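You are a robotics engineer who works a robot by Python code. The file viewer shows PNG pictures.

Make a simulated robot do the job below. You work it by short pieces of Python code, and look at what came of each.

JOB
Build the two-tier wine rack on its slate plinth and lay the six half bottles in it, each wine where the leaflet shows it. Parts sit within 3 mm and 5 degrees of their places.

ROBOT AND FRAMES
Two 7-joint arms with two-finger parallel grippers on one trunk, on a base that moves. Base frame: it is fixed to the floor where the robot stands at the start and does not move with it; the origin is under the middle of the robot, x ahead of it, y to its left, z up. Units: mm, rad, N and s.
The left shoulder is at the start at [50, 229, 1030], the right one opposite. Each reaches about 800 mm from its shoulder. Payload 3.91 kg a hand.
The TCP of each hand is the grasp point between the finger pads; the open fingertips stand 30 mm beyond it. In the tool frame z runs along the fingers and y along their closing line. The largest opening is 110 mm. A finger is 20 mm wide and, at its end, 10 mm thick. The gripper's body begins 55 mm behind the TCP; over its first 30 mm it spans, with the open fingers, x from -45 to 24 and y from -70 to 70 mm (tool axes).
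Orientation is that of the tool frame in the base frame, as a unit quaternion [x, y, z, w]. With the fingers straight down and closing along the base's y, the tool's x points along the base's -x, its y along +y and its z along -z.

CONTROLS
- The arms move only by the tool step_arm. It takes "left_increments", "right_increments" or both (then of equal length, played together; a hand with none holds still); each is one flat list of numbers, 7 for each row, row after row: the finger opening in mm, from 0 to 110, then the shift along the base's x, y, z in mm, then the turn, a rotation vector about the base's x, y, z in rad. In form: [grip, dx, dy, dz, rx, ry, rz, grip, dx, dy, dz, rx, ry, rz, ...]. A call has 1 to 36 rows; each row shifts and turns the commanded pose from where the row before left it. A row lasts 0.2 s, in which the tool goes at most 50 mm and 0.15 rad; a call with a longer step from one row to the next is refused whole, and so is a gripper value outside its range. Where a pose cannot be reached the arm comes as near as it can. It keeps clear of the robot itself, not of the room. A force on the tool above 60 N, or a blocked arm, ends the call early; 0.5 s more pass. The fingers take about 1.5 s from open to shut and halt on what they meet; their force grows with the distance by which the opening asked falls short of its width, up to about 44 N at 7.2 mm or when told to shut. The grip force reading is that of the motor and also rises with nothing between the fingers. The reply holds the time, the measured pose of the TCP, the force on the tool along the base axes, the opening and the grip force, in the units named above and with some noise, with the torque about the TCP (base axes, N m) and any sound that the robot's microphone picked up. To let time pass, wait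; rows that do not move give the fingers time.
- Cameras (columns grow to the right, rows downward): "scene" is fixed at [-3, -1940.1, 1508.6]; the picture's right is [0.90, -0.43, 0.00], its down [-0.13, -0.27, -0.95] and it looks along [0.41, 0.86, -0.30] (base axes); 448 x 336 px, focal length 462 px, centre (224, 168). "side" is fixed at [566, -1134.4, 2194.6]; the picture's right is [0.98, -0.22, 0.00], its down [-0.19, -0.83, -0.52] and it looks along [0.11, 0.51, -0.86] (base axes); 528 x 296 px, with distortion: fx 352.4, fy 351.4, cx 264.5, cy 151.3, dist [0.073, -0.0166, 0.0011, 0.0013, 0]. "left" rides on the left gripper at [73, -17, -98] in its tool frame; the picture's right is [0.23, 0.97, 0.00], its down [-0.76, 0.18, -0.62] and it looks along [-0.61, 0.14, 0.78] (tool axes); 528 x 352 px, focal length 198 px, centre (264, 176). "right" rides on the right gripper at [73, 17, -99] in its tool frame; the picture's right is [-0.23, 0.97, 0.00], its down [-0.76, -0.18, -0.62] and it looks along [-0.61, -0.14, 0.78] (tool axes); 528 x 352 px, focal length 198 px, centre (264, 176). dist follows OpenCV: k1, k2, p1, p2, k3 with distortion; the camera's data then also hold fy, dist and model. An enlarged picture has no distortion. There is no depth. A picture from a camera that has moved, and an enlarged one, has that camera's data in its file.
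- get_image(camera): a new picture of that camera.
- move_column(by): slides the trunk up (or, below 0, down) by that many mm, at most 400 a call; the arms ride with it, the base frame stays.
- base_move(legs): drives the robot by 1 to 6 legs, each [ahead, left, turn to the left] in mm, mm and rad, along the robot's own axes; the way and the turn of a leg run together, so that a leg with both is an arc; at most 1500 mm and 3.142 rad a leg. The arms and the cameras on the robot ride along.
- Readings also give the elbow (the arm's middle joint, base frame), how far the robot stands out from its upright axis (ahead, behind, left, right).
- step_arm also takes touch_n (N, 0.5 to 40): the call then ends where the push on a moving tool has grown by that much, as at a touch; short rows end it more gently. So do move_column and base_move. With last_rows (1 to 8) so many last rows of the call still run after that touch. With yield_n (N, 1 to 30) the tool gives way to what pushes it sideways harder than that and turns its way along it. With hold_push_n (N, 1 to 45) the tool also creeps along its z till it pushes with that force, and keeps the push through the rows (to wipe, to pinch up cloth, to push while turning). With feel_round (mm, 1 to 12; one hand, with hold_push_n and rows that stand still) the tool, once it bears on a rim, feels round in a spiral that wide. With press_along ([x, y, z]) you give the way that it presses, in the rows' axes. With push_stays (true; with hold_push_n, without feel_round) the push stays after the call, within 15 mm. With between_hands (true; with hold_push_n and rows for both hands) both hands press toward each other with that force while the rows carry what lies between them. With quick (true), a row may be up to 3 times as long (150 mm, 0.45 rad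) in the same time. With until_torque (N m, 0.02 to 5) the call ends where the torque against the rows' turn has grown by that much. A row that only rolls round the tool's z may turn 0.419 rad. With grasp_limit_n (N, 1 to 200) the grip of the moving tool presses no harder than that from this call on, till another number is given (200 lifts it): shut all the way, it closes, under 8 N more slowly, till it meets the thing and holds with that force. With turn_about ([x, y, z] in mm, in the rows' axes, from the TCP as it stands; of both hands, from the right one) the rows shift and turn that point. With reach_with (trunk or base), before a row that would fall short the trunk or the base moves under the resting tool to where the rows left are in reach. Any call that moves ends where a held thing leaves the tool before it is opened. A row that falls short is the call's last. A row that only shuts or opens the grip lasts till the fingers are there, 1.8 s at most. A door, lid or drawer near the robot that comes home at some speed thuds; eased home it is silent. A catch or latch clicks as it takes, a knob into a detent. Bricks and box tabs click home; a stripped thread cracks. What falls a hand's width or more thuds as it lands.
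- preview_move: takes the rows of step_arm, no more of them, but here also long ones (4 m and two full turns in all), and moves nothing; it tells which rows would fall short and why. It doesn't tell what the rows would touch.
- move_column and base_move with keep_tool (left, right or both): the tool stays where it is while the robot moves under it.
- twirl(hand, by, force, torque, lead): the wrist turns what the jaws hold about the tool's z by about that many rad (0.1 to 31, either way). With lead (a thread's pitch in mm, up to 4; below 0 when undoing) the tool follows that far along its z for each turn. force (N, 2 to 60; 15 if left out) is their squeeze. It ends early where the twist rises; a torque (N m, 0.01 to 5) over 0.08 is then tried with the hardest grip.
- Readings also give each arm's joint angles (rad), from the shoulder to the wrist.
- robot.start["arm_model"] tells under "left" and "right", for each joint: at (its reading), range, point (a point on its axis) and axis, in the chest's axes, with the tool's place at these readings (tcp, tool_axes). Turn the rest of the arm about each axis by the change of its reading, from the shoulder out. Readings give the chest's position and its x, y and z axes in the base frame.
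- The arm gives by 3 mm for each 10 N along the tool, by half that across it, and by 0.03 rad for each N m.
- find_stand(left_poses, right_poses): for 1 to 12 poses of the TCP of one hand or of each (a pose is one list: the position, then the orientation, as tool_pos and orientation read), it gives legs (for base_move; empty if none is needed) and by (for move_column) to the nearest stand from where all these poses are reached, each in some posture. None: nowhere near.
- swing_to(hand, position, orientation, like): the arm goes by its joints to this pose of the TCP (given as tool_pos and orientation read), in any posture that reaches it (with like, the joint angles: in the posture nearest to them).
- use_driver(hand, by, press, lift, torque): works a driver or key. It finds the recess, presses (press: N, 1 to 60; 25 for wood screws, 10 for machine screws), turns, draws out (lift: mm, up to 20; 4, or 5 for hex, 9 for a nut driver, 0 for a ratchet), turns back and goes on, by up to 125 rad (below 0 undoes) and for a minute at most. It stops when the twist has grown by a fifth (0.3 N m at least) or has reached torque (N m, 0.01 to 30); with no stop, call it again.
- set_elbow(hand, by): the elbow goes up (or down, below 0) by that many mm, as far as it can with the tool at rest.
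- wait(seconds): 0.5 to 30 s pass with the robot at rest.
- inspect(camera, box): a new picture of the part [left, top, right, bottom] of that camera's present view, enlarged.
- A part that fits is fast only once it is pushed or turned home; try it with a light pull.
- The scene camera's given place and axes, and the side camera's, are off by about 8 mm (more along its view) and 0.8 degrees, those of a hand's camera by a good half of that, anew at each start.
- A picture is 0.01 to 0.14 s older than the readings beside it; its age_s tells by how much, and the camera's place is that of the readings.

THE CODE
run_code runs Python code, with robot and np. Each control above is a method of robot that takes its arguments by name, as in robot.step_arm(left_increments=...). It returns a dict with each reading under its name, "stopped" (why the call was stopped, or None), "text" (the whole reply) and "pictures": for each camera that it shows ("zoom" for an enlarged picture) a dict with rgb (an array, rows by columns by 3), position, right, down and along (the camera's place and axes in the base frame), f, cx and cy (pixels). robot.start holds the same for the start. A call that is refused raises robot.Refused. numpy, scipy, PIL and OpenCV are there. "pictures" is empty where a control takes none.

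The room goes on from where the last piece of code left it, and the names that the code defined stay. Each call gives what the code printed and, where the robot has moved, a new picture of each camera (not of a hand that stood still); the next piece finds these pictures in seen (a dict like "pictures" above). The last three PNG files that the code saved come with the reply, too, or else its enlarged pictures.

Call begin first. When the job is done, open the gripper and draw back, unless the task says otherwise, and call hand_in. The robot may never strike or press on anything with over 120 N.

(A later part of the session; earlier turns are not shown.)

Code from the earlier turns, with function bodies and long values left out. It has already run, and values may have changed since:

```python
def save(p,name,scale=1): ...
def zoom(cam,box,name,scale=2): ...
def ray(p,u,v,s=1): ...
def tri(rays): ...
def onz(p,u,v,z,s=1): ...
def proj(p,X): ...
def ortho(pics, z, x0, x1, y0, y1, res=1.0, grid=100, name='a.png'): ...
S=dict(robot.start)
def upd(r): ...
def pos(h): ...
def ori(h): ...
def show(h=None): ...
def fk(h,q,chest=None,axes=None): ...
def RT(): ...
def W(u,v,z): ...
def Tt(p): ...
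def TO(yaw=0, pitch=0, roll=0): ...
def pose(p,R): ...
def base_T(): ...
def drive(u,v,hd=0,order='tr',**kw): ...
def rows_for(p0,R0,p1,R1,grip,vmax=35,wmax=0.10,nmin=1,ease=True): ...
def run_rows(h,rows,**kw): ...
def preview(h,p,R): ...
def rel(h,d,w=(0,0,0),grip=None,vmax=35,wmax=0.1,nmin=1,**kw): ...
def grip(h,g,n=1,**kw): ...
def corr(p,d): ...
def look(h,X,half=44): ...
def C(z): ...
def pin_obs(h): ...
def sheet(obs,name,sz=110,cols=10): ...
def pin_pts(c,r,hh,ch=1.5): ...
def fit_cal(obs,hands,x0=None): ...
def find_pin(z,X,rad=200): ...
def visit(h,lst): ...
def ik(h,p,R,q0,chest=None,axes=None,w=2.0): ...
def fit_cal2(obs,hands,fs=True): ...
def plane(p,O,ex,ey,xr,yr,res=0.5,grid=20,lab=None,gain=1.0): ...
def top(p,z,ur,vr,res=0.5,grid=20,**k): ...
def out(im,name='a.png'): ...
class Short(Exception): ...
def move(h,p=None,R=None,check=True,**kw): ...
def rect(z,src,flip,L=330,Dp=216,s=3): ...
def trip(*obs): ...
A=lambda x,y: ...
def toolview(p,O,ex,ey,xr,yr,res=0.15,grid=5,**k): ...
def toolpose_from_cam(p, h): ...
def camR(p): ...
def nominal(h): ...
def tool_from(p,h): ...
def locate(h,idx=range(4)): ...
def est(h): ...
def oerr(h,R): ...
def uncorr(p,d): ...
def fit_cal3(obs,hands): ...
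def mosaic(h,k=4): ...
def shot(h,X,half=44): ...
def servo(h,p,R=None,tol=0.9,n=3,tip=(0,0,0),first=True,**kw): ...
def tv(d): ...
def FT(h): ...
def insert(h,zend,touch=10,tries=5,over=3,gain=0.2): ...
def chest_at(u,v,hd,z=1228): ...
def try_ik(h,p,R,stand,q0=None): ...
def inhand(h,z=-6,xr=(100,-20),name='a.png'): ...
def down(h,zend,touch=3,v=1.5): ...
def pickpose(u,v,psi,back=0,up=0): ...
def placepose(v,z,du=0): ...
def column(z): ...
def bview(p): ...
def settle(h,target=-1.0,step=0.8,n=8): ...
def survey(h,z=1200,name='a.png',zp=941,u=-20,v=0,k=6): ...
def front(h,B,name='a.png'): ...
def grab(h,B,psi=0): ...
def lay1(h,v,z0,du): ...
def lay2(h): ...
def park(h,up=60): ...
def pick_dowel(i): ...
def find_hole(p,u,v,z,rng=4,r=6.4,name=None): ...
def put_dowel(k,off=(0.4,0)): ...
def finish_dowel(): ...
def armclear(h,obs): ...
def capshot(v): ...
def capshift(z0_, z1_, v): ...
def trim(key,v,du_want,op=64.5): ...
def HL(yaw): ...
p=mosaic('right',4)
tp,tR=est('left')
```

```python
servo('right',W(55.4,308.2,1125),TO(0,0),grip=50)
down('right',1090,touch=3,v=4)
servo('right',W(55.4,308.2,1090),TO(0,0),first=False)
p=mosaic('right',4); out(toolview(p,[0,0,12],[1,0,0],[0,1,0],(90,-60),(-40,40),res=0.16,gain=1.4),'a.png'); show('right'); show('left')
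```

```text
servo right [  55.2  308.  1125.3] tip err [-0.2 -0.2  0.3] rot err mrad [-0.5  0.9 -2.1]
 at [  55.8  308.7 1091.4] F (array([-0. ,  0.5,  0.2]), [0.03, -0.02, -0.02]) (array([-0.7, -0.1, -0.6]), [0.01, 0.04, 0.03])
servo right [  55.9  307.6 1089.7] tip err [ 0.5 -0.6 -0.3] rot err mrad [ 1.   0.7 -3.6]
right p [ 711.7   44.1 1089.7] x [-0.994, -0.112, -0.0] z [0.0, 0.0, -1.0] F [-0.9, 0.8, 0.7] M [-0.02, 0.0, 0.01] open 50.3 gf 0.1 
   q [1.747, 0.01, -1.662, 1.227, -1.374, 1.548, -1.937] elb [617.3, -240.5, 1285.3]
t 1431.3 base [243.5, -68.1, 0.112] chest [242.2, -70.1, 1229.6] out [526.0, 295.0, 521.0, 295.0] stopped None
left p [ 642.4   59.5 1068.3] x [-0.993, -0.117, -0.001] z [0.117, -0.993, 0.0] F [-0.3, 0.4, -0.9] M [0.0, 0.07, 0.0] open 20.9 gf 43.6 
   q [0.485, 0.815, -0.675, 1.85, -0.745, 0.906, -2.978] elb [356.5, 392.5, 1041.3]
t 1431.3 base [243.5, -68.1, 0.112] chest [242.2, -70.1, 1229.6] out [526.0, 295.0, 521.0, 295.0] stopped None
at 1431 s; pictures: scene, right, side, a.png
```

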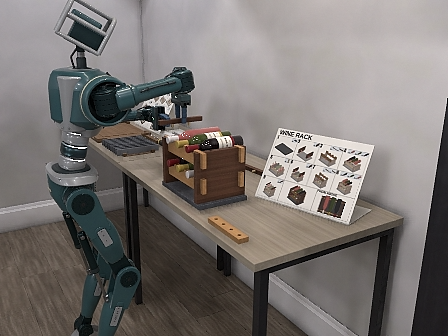

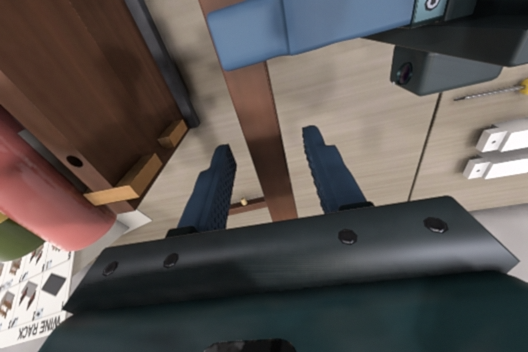

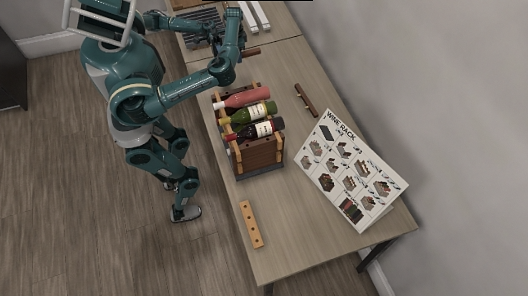

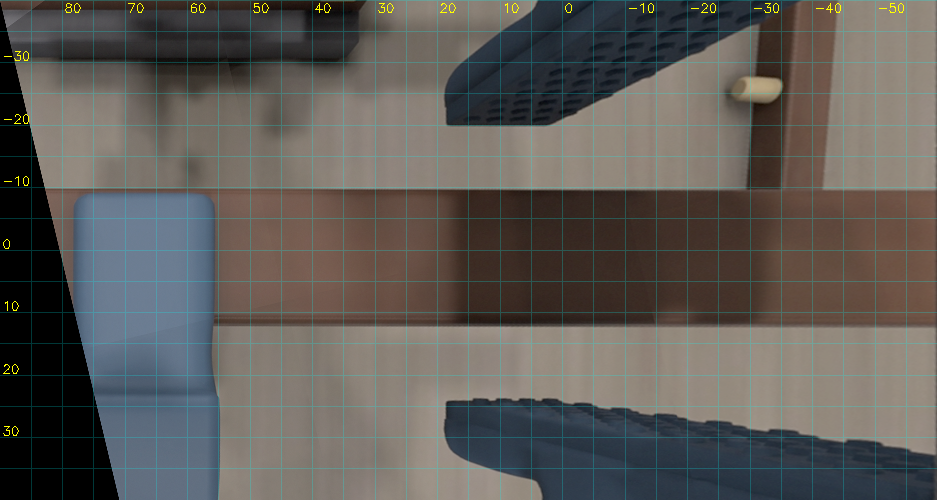

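```python
rel('right',tv([0,0.9,0])); grip('right',26,n=2); print(FT('right'))
grip('right',0,n=2,grasp_limit_n=200); upd(robot.wait(seconds=0.8)); show('right'); show('left')
```

```text
(array([-0.4,  0.1, -0.2]), [-0.01, 0.03, 0.03])
right p [ 712.3   45.1 1089.9] x [-0.994, -0.112, -0.0] z [0.0, 0.0, -1.0] F [0.2, -0.4, 0.2] M [0.0, 0.02, 0.02] open 20.8 gf 44.2 
   q [1.747, 0.005, -1.662, 1.223, -1.374, 1.548, -1.937] elb [616.1, -238.5, 1282.8]
t 1434.3 base [243.5, -68.1, 0.112] chest [242.2, -70.1, 1229.6] out [526.0, 295.0, 521.0, 295.0] stopped None
left p [ 642.4   59.7 1068.3] x [-0.993, -0.117, -0.001] z [0.117, -0.993, -0.001] F [-0.1, 0.0, -0.2] M [-0.01, 0.09, 0.08] open 20.9 gf 43.8 
   q [0.485, 0.817, -0.675, 1.85, -0.745, 0.904, -2.978] elb [356.5, 392.5, 1041.3]
t 1434.3 base [243.5, -68.1, 0.112] chest [242.2, -70.1, 1229.6] out [526.0, 295.0, 521.0, 295.0] stopped None
at 1434 s; pictures: scene, right, side
```

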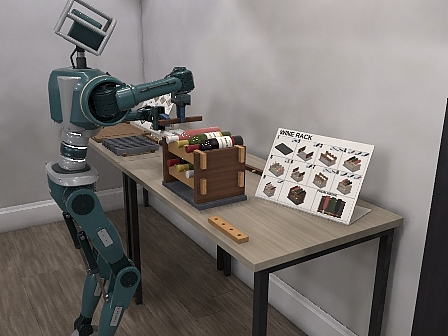

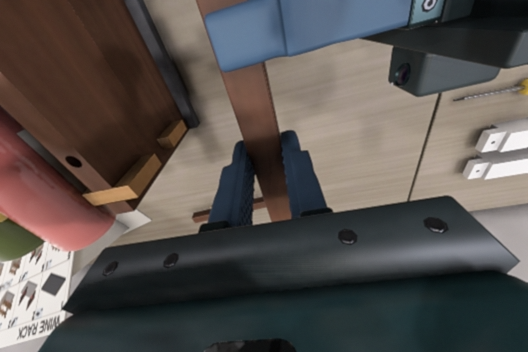

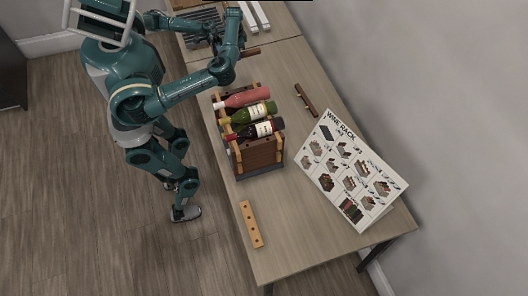

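```python
grip('left',60,n=2); upd(robot.wait(seconds=0.5)); print(FT('right'))
rel('left',tv([0,70,0]),vmax=20)
move('left',W(75,440,1066),HL(0),grip=110); upd(robot.wait(seconds=0.8)); show('left'); show('right')
p=mosaic('left',6); tp,tR=est('right')
p2=dict(p); p2['tool']=(tp,tR)
out(toolview(p2,[0,11,0],[1,0,0],[0,0,1],(-125,125),(-10,70),res=0.17,gain=1.4),'a.png'); print(Tt(p['position']))
```

```text
(array([-1. , -0.4, -0.1]), [-0.0, -0.02, -0.04])
left p [ 716.6  177.7 1067.6] x [-0.993, -0.116, 0.0] z [0.116, -0.993, 0.001] F [-0.2, -0.2, 0.3] M [-0.01, 0.01, 0.0] open 109.9 gf 0.0 
   q [0.569, 0.646, -0.342, 1.349, -0.862, 1.436, -2.958] elb [395.1, 359.1, 1027.0]
t 1439.3 base [243.5, -68.1, 0.112] chest [240.4, -69.9, 1230.7] out [544.0, 295.0, 479.0, 295.0] stopped None
right p [ 712.1   45.6 1088.7] x [-0.994, -0.112, 0.002] z [-0.002, -0.0, -1.0] F [-0.2, 1.4, 0.1] M [-0.01, 0.0, 0.01] open 20.8 gf 44.0 
   q [1.745, 0.005, -1.662, 1.223, -1.375, 1.546, -1.937] elb [618.6, -240.4, 1281.4]
t 1439.3 base [243.5, -68.1, 0.112] chest [240.4, -69.9, 1230.7] out [544.0, 295.0, 479.0, 295.0] stopped None
[  -5.3  544.4 1086.1]
at 1439 s; pictures: scene, left, side, a.png
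```

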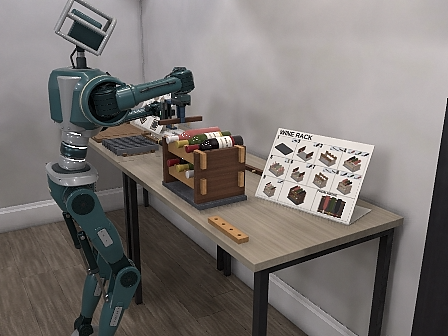

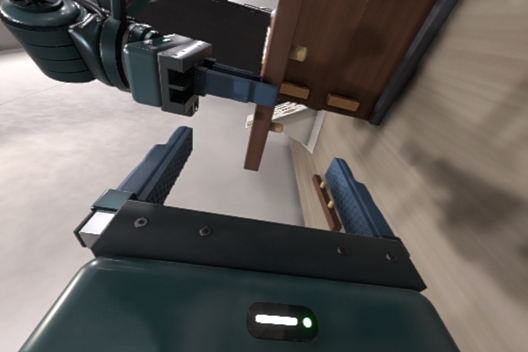

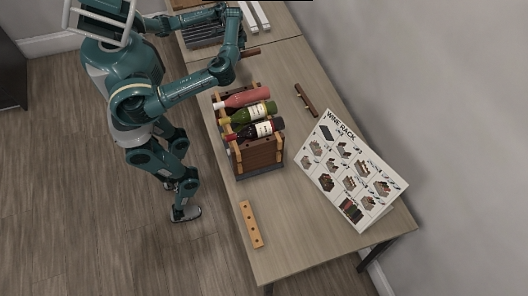

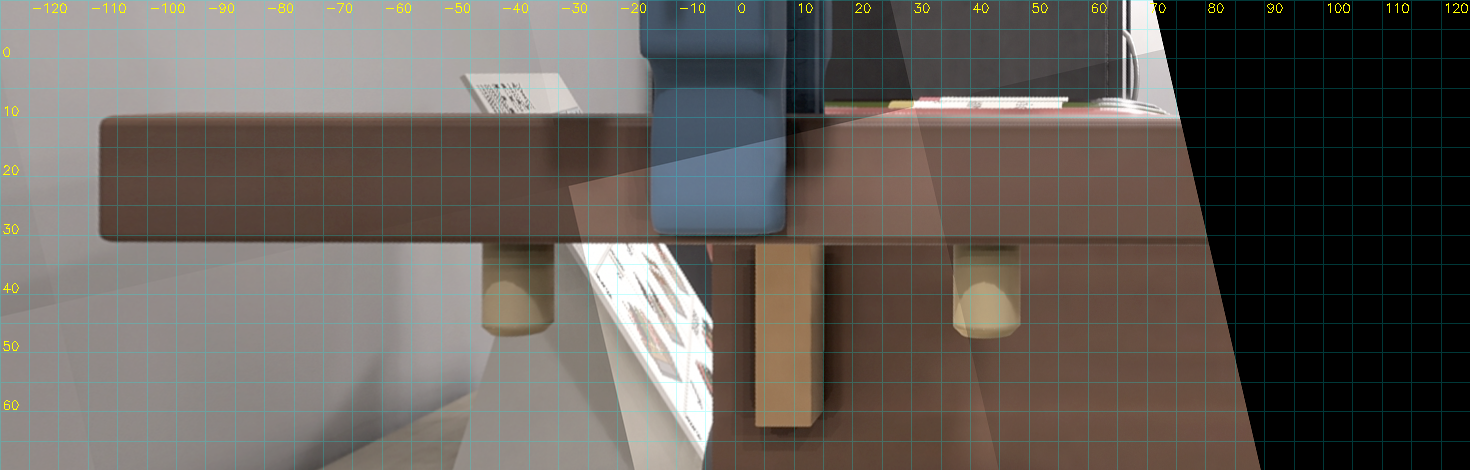

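```python
rel('right',[0,0,60],vmax=25)
servo('right',W(10,195,1140),TO(0,0),vmax=25)
p=mosaic('right',6); out(top(p,1041,(-110,130),(100,200),0.2,10,gain=1.4),'a.png')
for u_ in (-42,42): print(find_hole(p,u_,140.7,1041))
print(Tt(p['position']),Tt(p['tool'][0]),Tt(est('right')[0]))
```

```text
servo right [  10.3  193.6 1140.7] tip err [ 0.3 -1.4  0.7] rot err mrad [-0.3  0.7 -2.5]
(array([-41.9, 138.8]), 0.84)
(array([ 43. , 138.9]), 0.94)
[ -60.1  207.9 1234.7] [  10.7  193.3 1140.8] [  10.3  193.6 1140.7]
at 1446 s; pictures: scene, right, side, a.png
```

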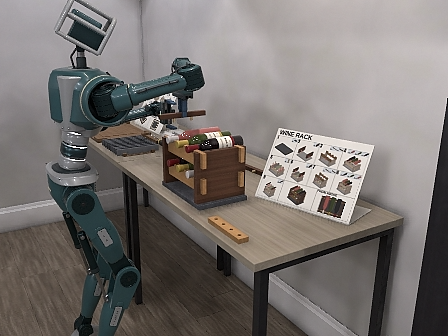

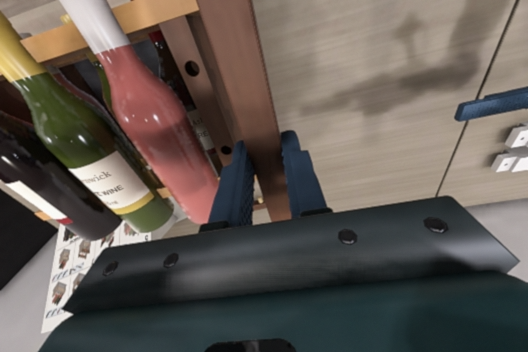

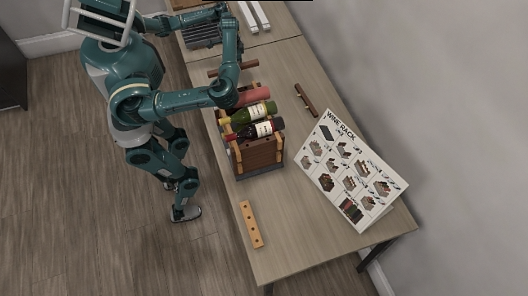

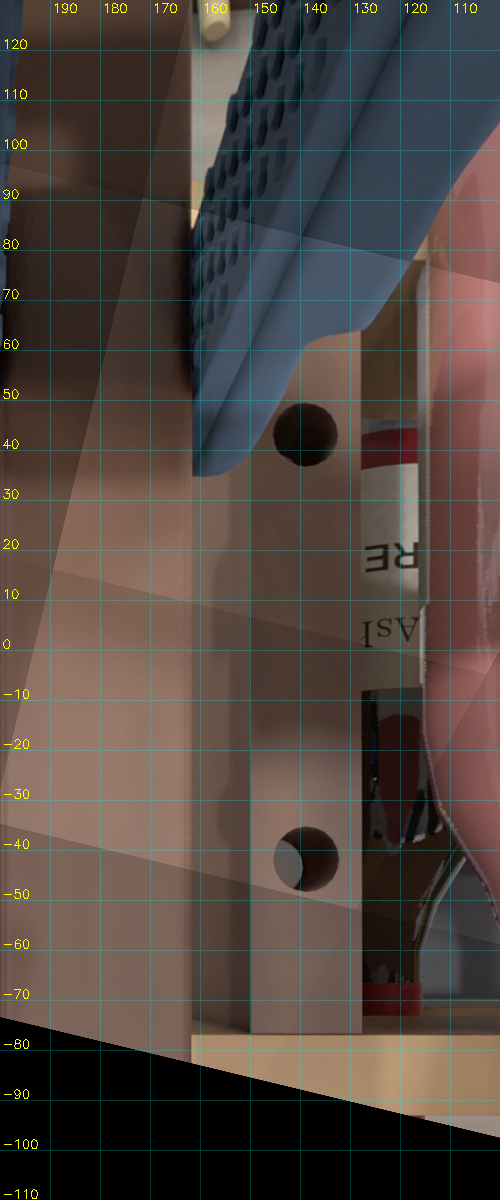

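```python
move('right',W(0.4,139.6,1135),TO(0,0),vmax=20)
servo('right',W(0.4,139.6,1100),TO(0,0),vmax=10,tol=0.7)
move('left',W(20,290,1066),HL(0),vmax=25); upd(robot.wait(seconds=0.8))
p=mosaic('left',6); out(plane(p,[0,139.6,0],[1,0,0],[0,0,1],(125,-90),(1105,1020),0.15,5,gain=1.5),'a.png'); print(Tt(p['position']))
p=mosaic('right',4); out(toolview(p,[0,0,10.5],[1,0,0],[0,1,0],(90,-60),(-40,40),res=0.16,gain=1.4),'b.png'); show('right')
```

```text
servo right [  -0.2  138.7 1100.3] tip err [-0.6 -0.9  0.3] rot err mrad [ 0.3  0.3 -1.9]
[ -63.3  393.2 1084.1]
right p [ 675.5 -129.3 1099.6] x [-0.994, -0.112, -0.0] z [0.0, 0.0, -1.0] F [0.4, 0.0, -0.9] M [0.04, 0.01, 0.0] open 20.8 gf 43.8 
   q [1.799, 0.592, -1.656, 1.852, -1.375, 1.56, -1.892] elb [593.4, -419.9, 1289.7]
t 1454.4 base [243.5, -68.1, 0.112] chest [242.1, -71.2, 1229.1] out [488.0, 295.0, 444.0, 444.0] stopped None
at 1454 s; pictures: scene, right, left, side, a.png, b.png
```

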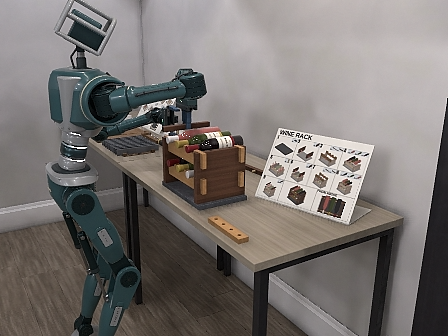

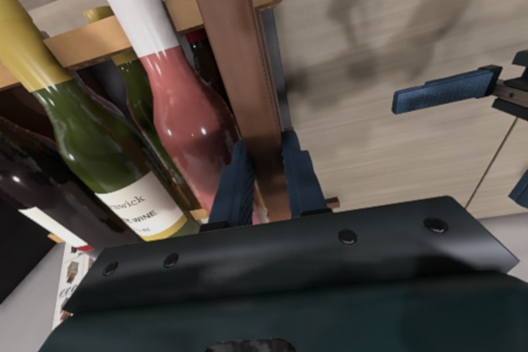

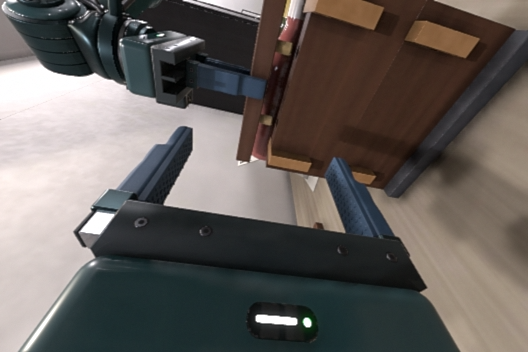

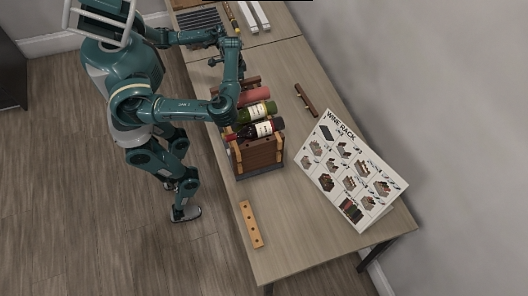

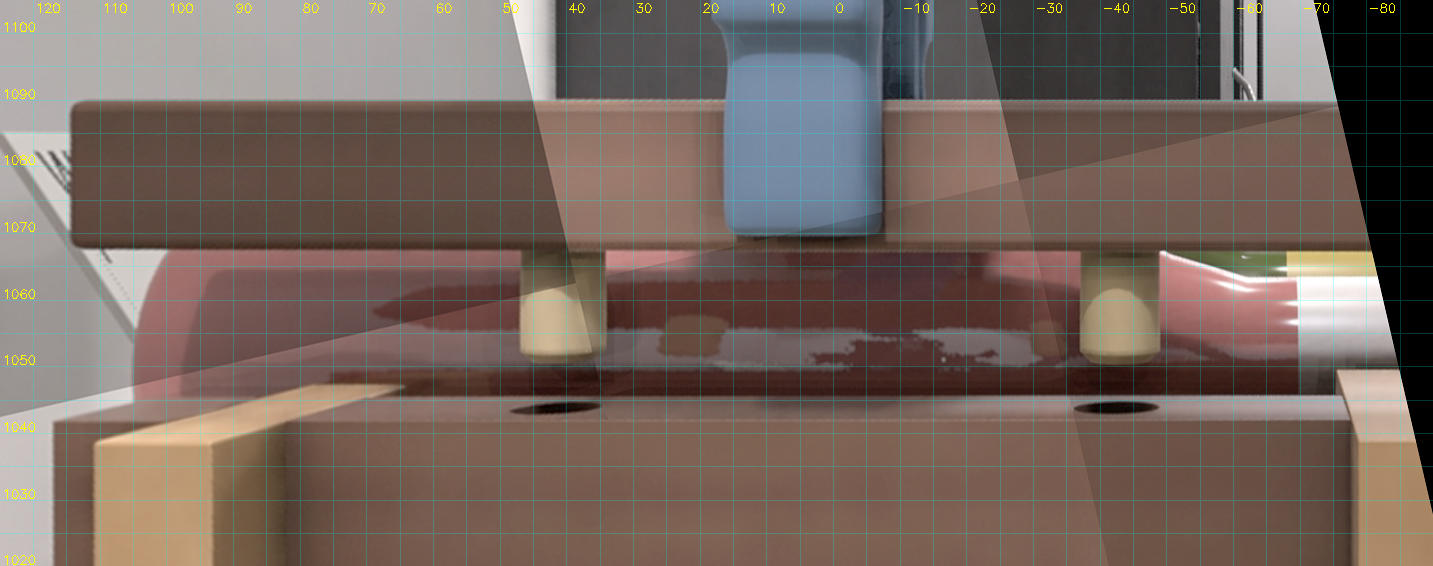

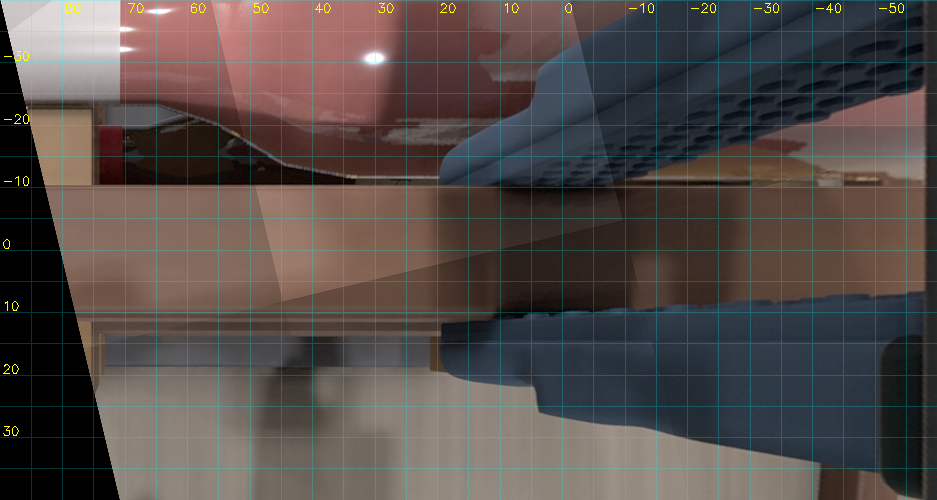

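```python
rel('right',tv([0.8,1.0,0])); upd(robot.wait(seconds=0.5)); print(Tt(est('right')[0]))
st=down('right',1084,touch=5,v=1.5); print(st)
p=mosaic('left',6); out(plane(p,[0,139.6,0],[1,0,0],[0,0,1],(125,-90),(1105,1020),0.15,5,gain=1.5),'a.png')
```

```text
[   1.4  140.  1099.2]
 at [  -0.4  140.2 1081.9] F (array([ 0.4,  0.5, -1.5]), [0.0, 0.0, 0.05]) (array([ 0. ,  0.4, -0.7]), [0.04, -0.03, 0.03])
None
at 1459 s; pictures: scene, right, side, a.png
```

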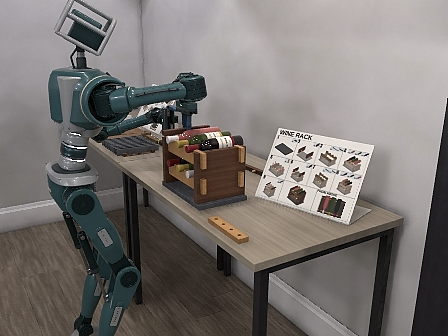

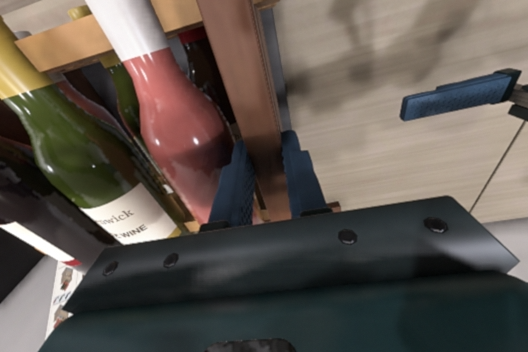

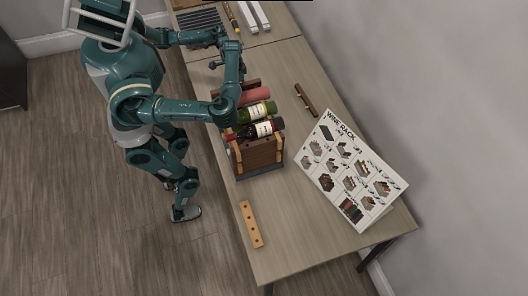

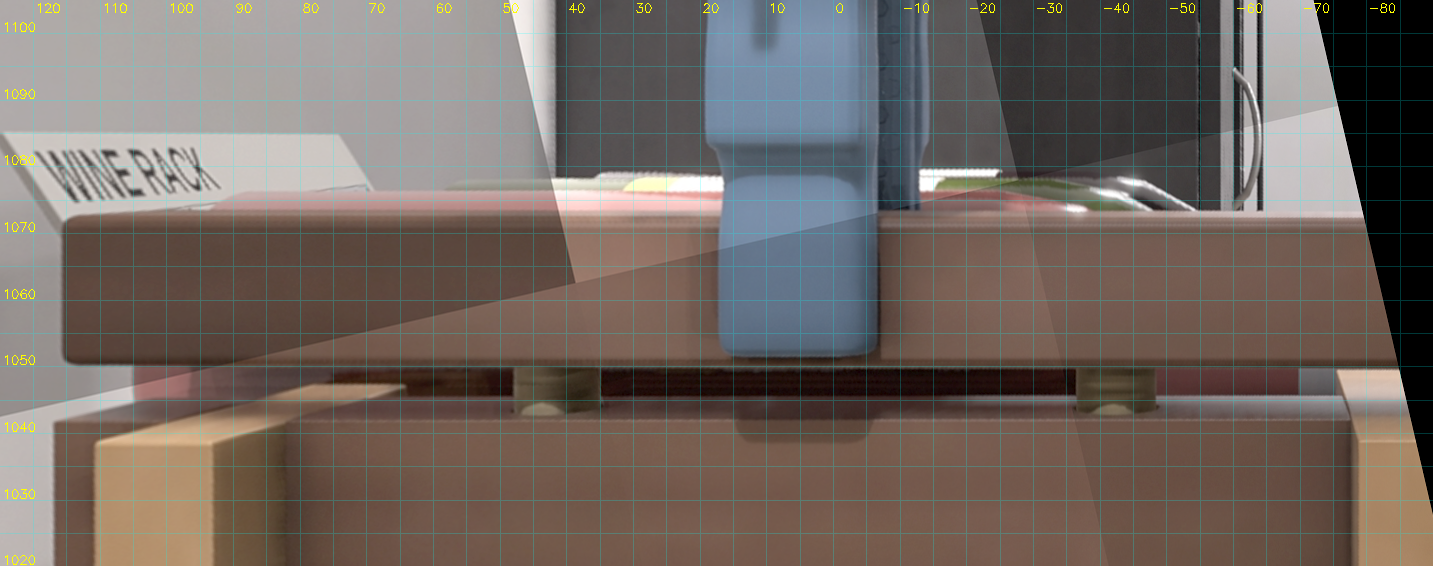

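```python
st=down('right',1068,touch=15,v=1.0); print(st); print(S.get('text','')[-400:] if isinstance(S.get('text',''),str) else '')
p=mosaic('left',6); out(plane(p,[0,150.6,0],[1,0,0],[0,0,1],(125,-90),(1105,1020),0.15,5,gain=1.5),'a.png')
```

```text
at [   0.3  141.  1075.9] F (array([-0.8, -1.6, 13.2]), [-0.13, 0.32, 0.02]) (array([-0.8, -1.8, 12.6]), [-0.09, 0.27, 0.05])
None
ing: 20.8
right_finger_force: 44.0
right_joint angles: [1.754, 0.586, -1.677, 1.854, -1.422, 1.525, -1.888]
right_elbow: [600.1, -417.6, 1276.4]
trunk travel left (down, up): [-450.0, 53.0]
robot x, y, heading: [243.5, -68.1, 0.112]
stands out: [487.0, 295.0, 444.0, 443.0]
chest position: [240.1, -69.4, 1229.5]
chest axes: [[0.9939, 0.1104, 0.0009], [-0.1104, 0.9939, 0.0], [-0.0009, -0.0001, 1.0]]
at 1462 s; pictures: scene, right, side, a.png
```

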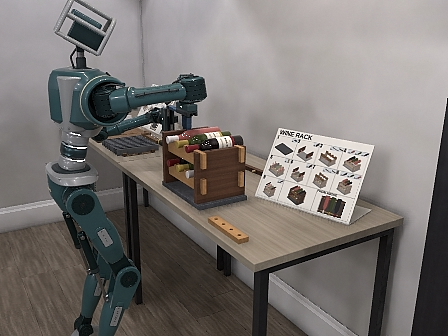

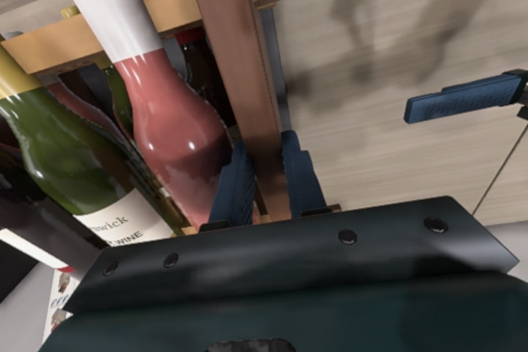

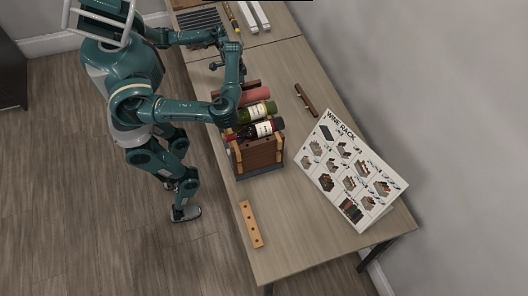

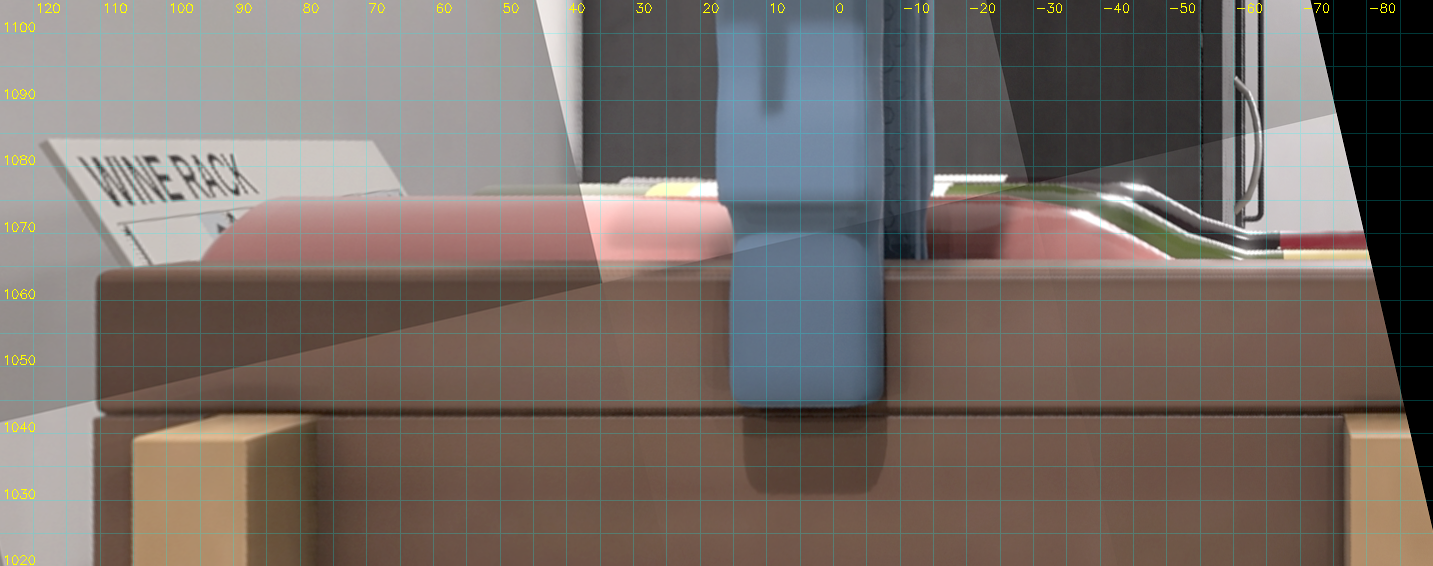

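```python
rel('right',[0,0,3],vmax=1.5); upd(robot.wait(seconds=0.5)); print(FT('right'),Tt(est('right')[0]))
grip('right',27,n=2); upd(robot.wait(seconds=0.5)); print(FT('right'),S['right_finger_opening'] if 'right_finger_opening' in S else '')
rel('right',[0,0,35],vmax=4,touch_n=4); print(FT('right'))
rel('right',[0,0,90],vmax=25); upd(robot.wait(seconds=0.5))
p=mosaic('left',6); out(plane(p,[0,150.6,0],[1,0,0],[0,0,1],(125,-90),(1105,1020),0.15,5,gain=1.5),'a.png'); show('right')
```

```text
(array([ 2.3, -1.7,  5.9]), [-0.05, 0.14, 0.09]) [   0.3  141.  1076. ]
(array([-0.3,  0.1,  0.1]), [0.02, -0.04, 0.01]) 
(array([-0.1,  0.3, -0.2]), [0.03, -0.01, 0.0])
right p [ 673.6 -129.  1198.9] x [-0.993, -0.116, 0.002] z [-0.002, -0.0, -1.0] F [-0.3, -0.4, 0.1] M [0.0, 0.02, 0.01] open 26.8 gf 0.0 
   q [1.946, 0.559, -1.538, 1.74, -1.213, 1.74, -1.927] elb [584.8, -408.8, 1329.6]
t 1469.7 base [243.5, -68.1, 0.112] chest [241.3, -69.9, 1230.3] out [487.0, 295.0, 443.0, 435.0] stopped None
at 1470 s; pictures: scene, right, side, a.png
```

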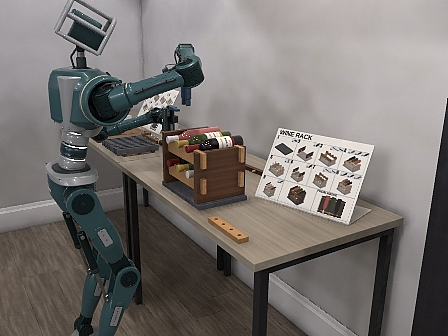

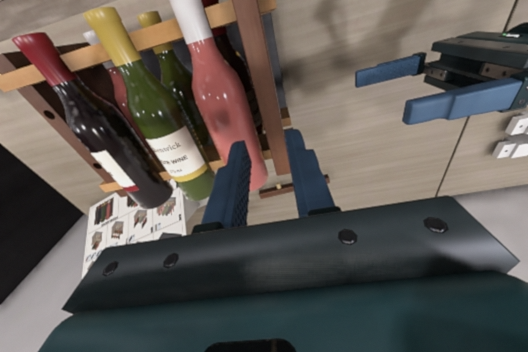

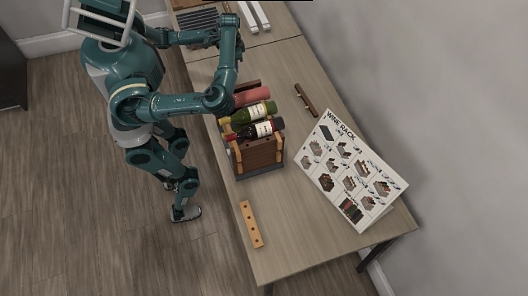

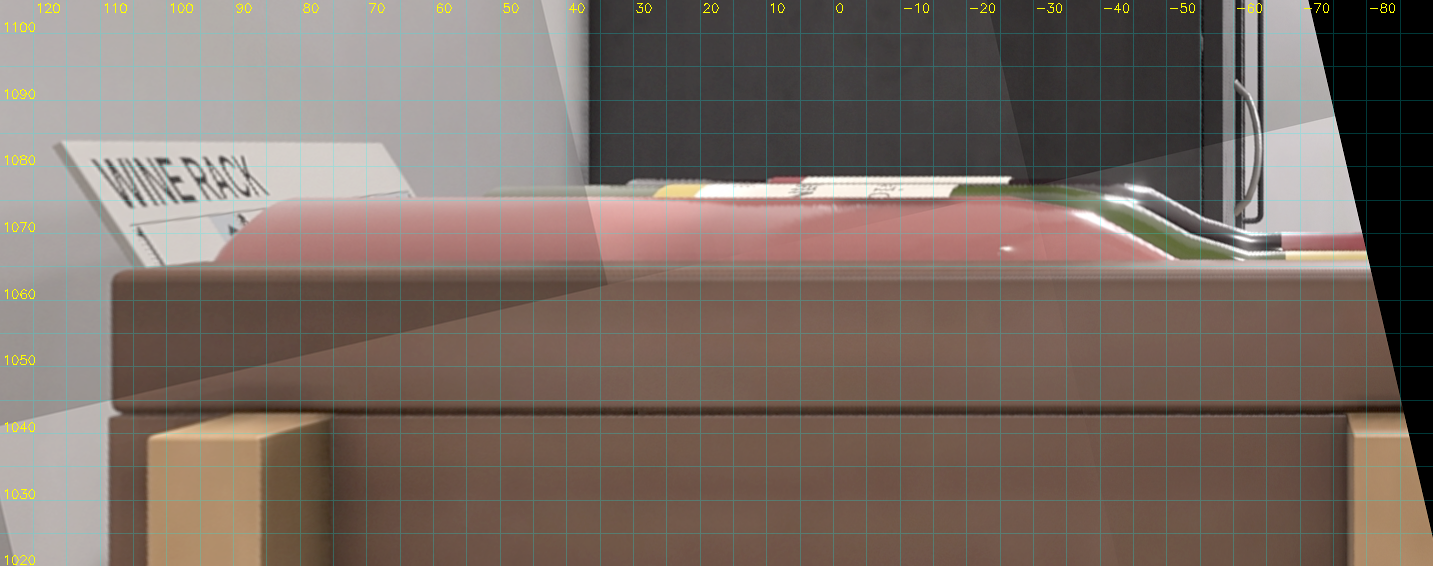

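```python
move('left',W(40,370,1130),HL(0),grip=50)
move('left',W(100,400,1130),TO(20,0)); show('left')
rel('right',[0,0,60]); park('right',80); show('right')
for st in [(-330,130,-20,1225),(-330,80,-20,1225),(-340,100,-25,1225)]:
    q=try_ik('left',W(342,213,1020),TO(94.4),st)
    q=try_ik('left',W(342,213,852),TO(94.4),st,q)
```

```text
left p [ 744.8  139.4 1129.6] x [-0.897, -0.442, -0.0] z [-0.0, 0.002, -1.0] F [-0.5, 0.5, 0.3] M [-0.02, 0.06, -0.02] open 50.3 gf 0.0 
   q [1.595, 0.522, -1.312, 1.419, -1.593, 1.843, -1.895] elb [528.6, 331.7, 1239.3]
t 1475.1 base [243.5, -68.1, 0.112] chest [242.5, -71.1, 1228.5] out [572.0, 295.0, 437.0, 435.0] stopped None
  off by [-3.   1.3 -1.2] 0.2 deg
right p [ 661.2 -452.2 1307. ] x [-0.763, 0.046, -0.645] z [0.643, -0.042, -0.764] F [1.5, 0.2, -0.6] M [-0.04, 0.0, 0.01] open 26.8 gf 0.0 
   q [2.238, 1.534, -1.407, 2.056, -1.607, 1.747, -2.498] elb [374.4, -599.3, 1253.2]
t 1478.7 base [243.5, -68.1, 0.112] chest [241.2, -69.7, 1229.4] out [572.0, 295.0, 437.0, 598.0] stopped None
(-330, 130, -20, 1225) err 0.0 q [1.44, 0.61, -1.34, 0.97, -1.75, 1.64, -0.8] sh [-204.7  328.1 1225. ] el [  98.5  388.5 1194. ] wr [ 342.  213. 1210.]
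(-330, 130, -20, 1225) err 0.0 q [1.19, 0.47, -1.38, 0.69, -1.8, 1.32, -0.93] sh [-204.7  328.1 1225. ] el [  87.4  351.6 1121.8] wr [ 342.  213. 1042.]
(-330, 80, -20, 1225) err 0.0 q [1.42, 0.73, -1.33, 1.03, -1.74, 1.64, -0.86] sh [-204.7  278.1 1225. ] el [  89.   374.6 1193.9] wr [ 342.  213. 1210.]
(-330, 80, -20, 1225) err 0.0 q [1.17, 0.59, -1.37, 0.77, -1.78, 1.31, -0.97] sh [-204.7  278.1 1225. ] el [  82.1  340.5 1123.2] wr [ 342.  213. 1042.]
(-340, 100, -25, 1225) err 0.0 q [1.41, 0.82, -1.32, 1.07, -1.73, 1.63, -0.82] sh [-197.9  286.4 1225. ] el [  95.4  384.2 1194.3] wr [ 342.  213. 1210.]
(-340, 100, -25, 1225) err 0.0 q [1.15, 0.68, -1.37, 0.83, -1.77, 1.3, -0.92] sh [-197.9  286.4 1225. ] el [  88.9  352.2 1125.2] wr [ 342.  213. 1042.]
at 1479 s; pictures: scene, right, left, side
```

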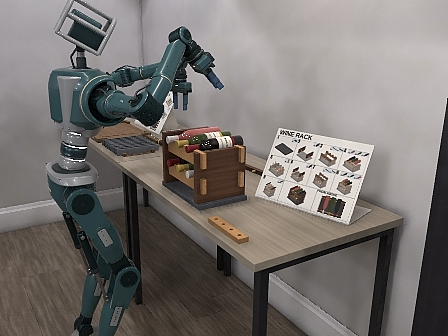

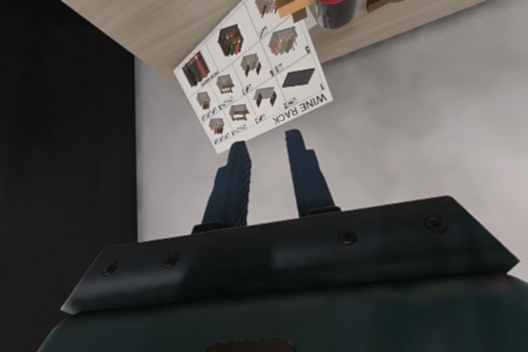

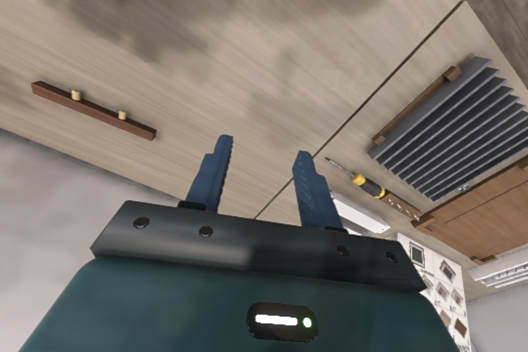

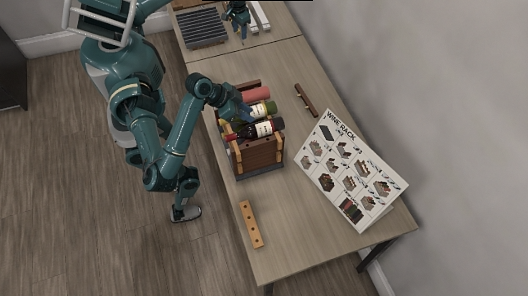

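```python
move('left',W(40,480,1230),TO(50,0))
drive(-335,110,-22,order='rt')
move('left',W(300,230,1200),TO(94.4,0))
move('left',W(338,205,1020),TO(94.4,0),vmax=25); upd(robot.wait(seconds=0.8)); show('left')
p=mosaic('left',6); out(top(p,841,(290,390),(20,290),0.2,10,gain=1.3),'a.png'); armclear('left',[(125,168,1041),(110,151,1064),(100,85,1074)])
```

```text
base [-338.2  111.2  -22.2] None
left p [1004.1  -28.8 1021. ] x [0.191, -0.982, 0.0] z [0.0, -0.0, -1.0] F [0.3, -0.1, -1.0] M [-0.03, -0.03, -0.04] open 50.3 gf 0.1 
   q [1.642, 0.693, -1.789, 1.014, -1.433, 1.454, -0.799] elb [745.4, 119.4, 1247.3]
t 1489.4 base [342.9, -196.9, -0.272] chest [341.6, -197.8, 1230.3] out [664.0, 295.0, 476.0, 599.0] stopped None
  arm axis to (125, 168, 1041) 240
  arm axis to (110, 151, 1064) 239
  arm axis to (100, 85, 1074) 277
at 1489 s; pictures: scene, right, left, side, a.png
```

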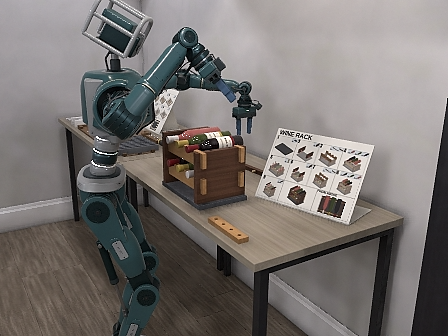

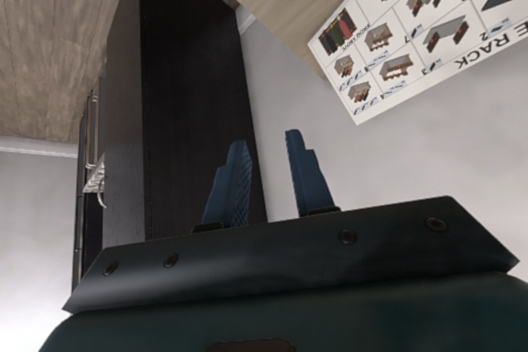

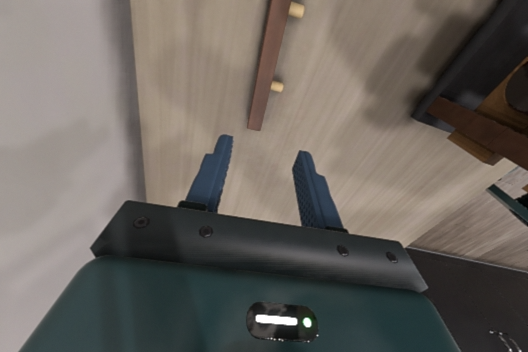

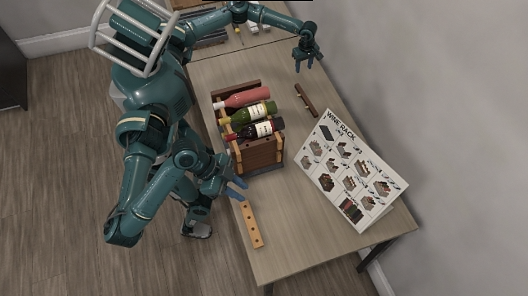

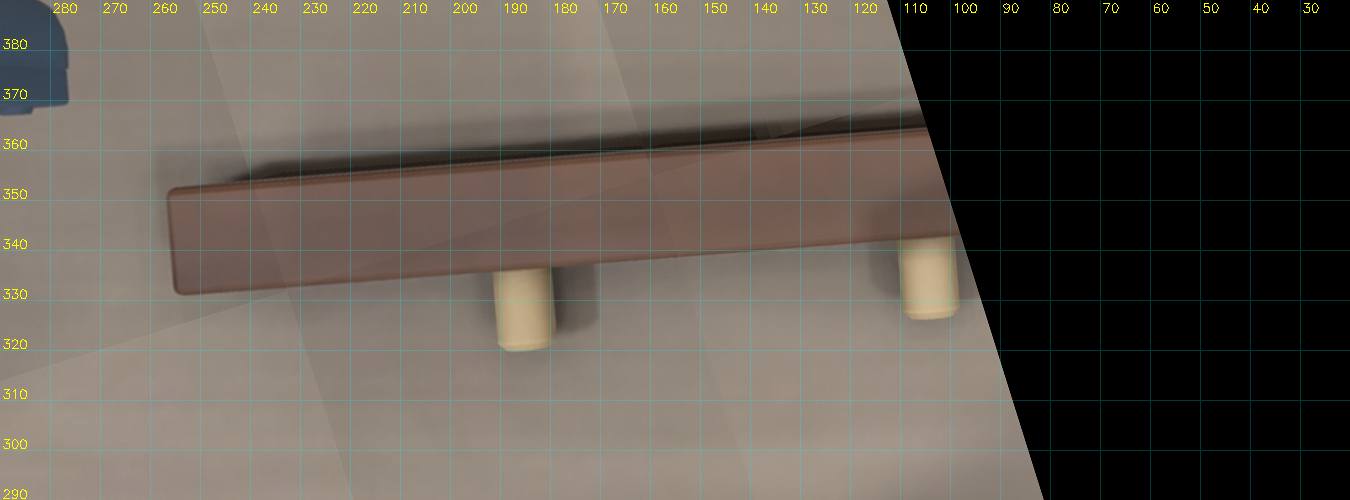

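```python
g=(345.0,212.1)
move('left',W(*g,930),TO(94.3),vmax=20); armclear('left',[(125,168,1041),(110,151,1064),(100,85,1074)])
servo('left',W(*g,885),TO(94.3),vmax=15)
down('left',854,touch=3,v=4); armclear('left',[(125,168,1041),(110,151,1064),(100,85,1074)])
p=mosaic('left',4); out(toolview(p,[0,0,11],[1,0,0],[0,1,0],(100,-60),(-40,40),res=0.16,gain=1.4),'a.png'); show('left')
```

```text
arm axis to (125, 168, 1041) 194
  arm axis to (110, 151, 1064) 201
  arm axis to (100, 85, 1074) 250
  off by [1.3 1.9 3.4] 0.2 deg
servo left [346.4 211.  884.2] tip err [ 1.4 -1.1 -0.8] rot err mrad [-0.1 -0.4  1.8]
 at [345.7 210.7 853.8] F (array([ 2. ,  0.3, -0.1]), [-0.03, -0.01, 0.02]) (array([-0.1, -0.2, -0.4]), [-0.02, -0.01, 0.04])
  arm axis to (125, 168, 1041) 153
  arm axis to (110, 151, 1064) 165
  arm axis to (100, 85, 1074) 224
left p [1010.3  -18.7  853.7] x [0.191, -0.982, 0.0] z [0.0, -0.0, -1.0] F [-0.1, -0.2, -0.4] M [-0.02, -0.01, 0.04] open 50.3 gf 0.1 
   q [1.316, 0.536, -1.808, 0.674, -1.419, 1.171, -0.97] elb [747.6, 74.2, 1159.6]
t 1498.5 base [342.9, -196.9, -0.272] chest [343.4, -197.9, 1231.8] out [667.0, 295.0, 433.0, 599.0] stopped None
at 1498 s; pictures: scene, left, side, a.png
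```

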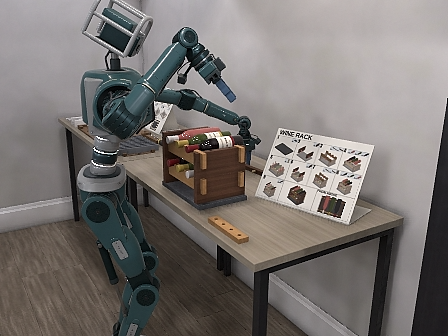

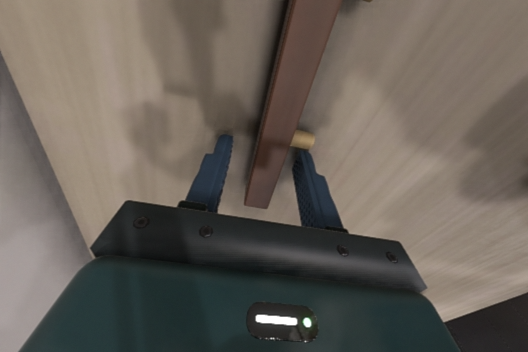

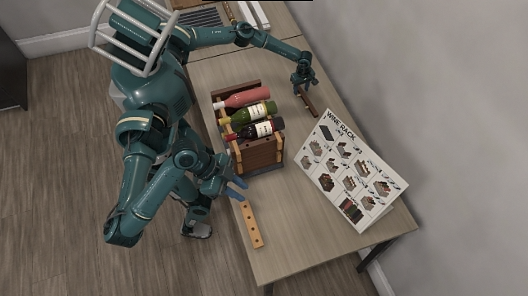

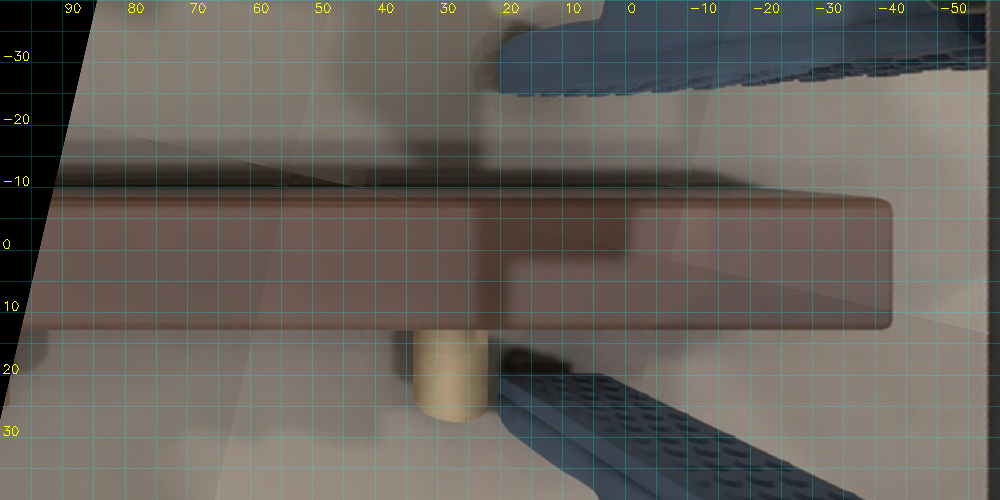

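```python
rel('left',ori('left').apply([0,2,0.8]))
grip('left',26); grip('left',0,n=2); upd(robot.wait(seconds=0.6)); show('left')
rel('left',[0,0,15],vmax=5); upd(robot.wait(seconds=0.6)); print(FT('left'))
move('left',W(335,235,1000),TO(94.3),vmax=20)
move('left',W(300,260,1160),TO(94.3),vmax=25); upd(robot.wait(seconds=0.6)); show('left')
p=mosaic('left',4); out(toolview(p,[0,0,10],[1,0,0],[0,1,0],(100,-60),(-40,40),res=0.16,gain=1.4),'a.png')
```

```text
left p [1008.7  -20.8  853.1] x [0.182, -0.983, -0.002] z [-0.002, 0.001, -1.0] F [-0.3, 0.0, -1.0] M [-0.01, 0.02, 0.0] open 20.7 gf 43.9 
   q [1.316, 0.539, -1.81, 0.686, -1.422, 1.168, -0.972] elb [748.2, 72.6, 1158.7]
t 1501.1 base [342.9, -196.9, -0.272] chest [343.4, -197.9, 1231.8] out [666.0, 295.0, 434.0, 599.0] stopped None
(array([-0.1, -0.5, -0.2]), [0.02, -0.0, -0.02])
left p [ 961.    25.8 1159.6] x [0.19, -0.982, -0.004] z [0.001, 0.004, -1.0] F [0.3, -0.1, -1.9] M [0.01, 0.01, 0.03] open 20.7 gf 44.4 
   q [1.93, 0.89, -1.761, 1.22, -1.395, 1.735, -0.784] elb [706.8, 174.2, 1298.8]
t 1507.6 base [342.9, -196.9, -0.272] chest [342.7, -198.6, 1227.8] out [608.0, 295.0, 521.0, 599.0] stopped None
at 1508 s; pictures: scene, left, side, a.png
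```

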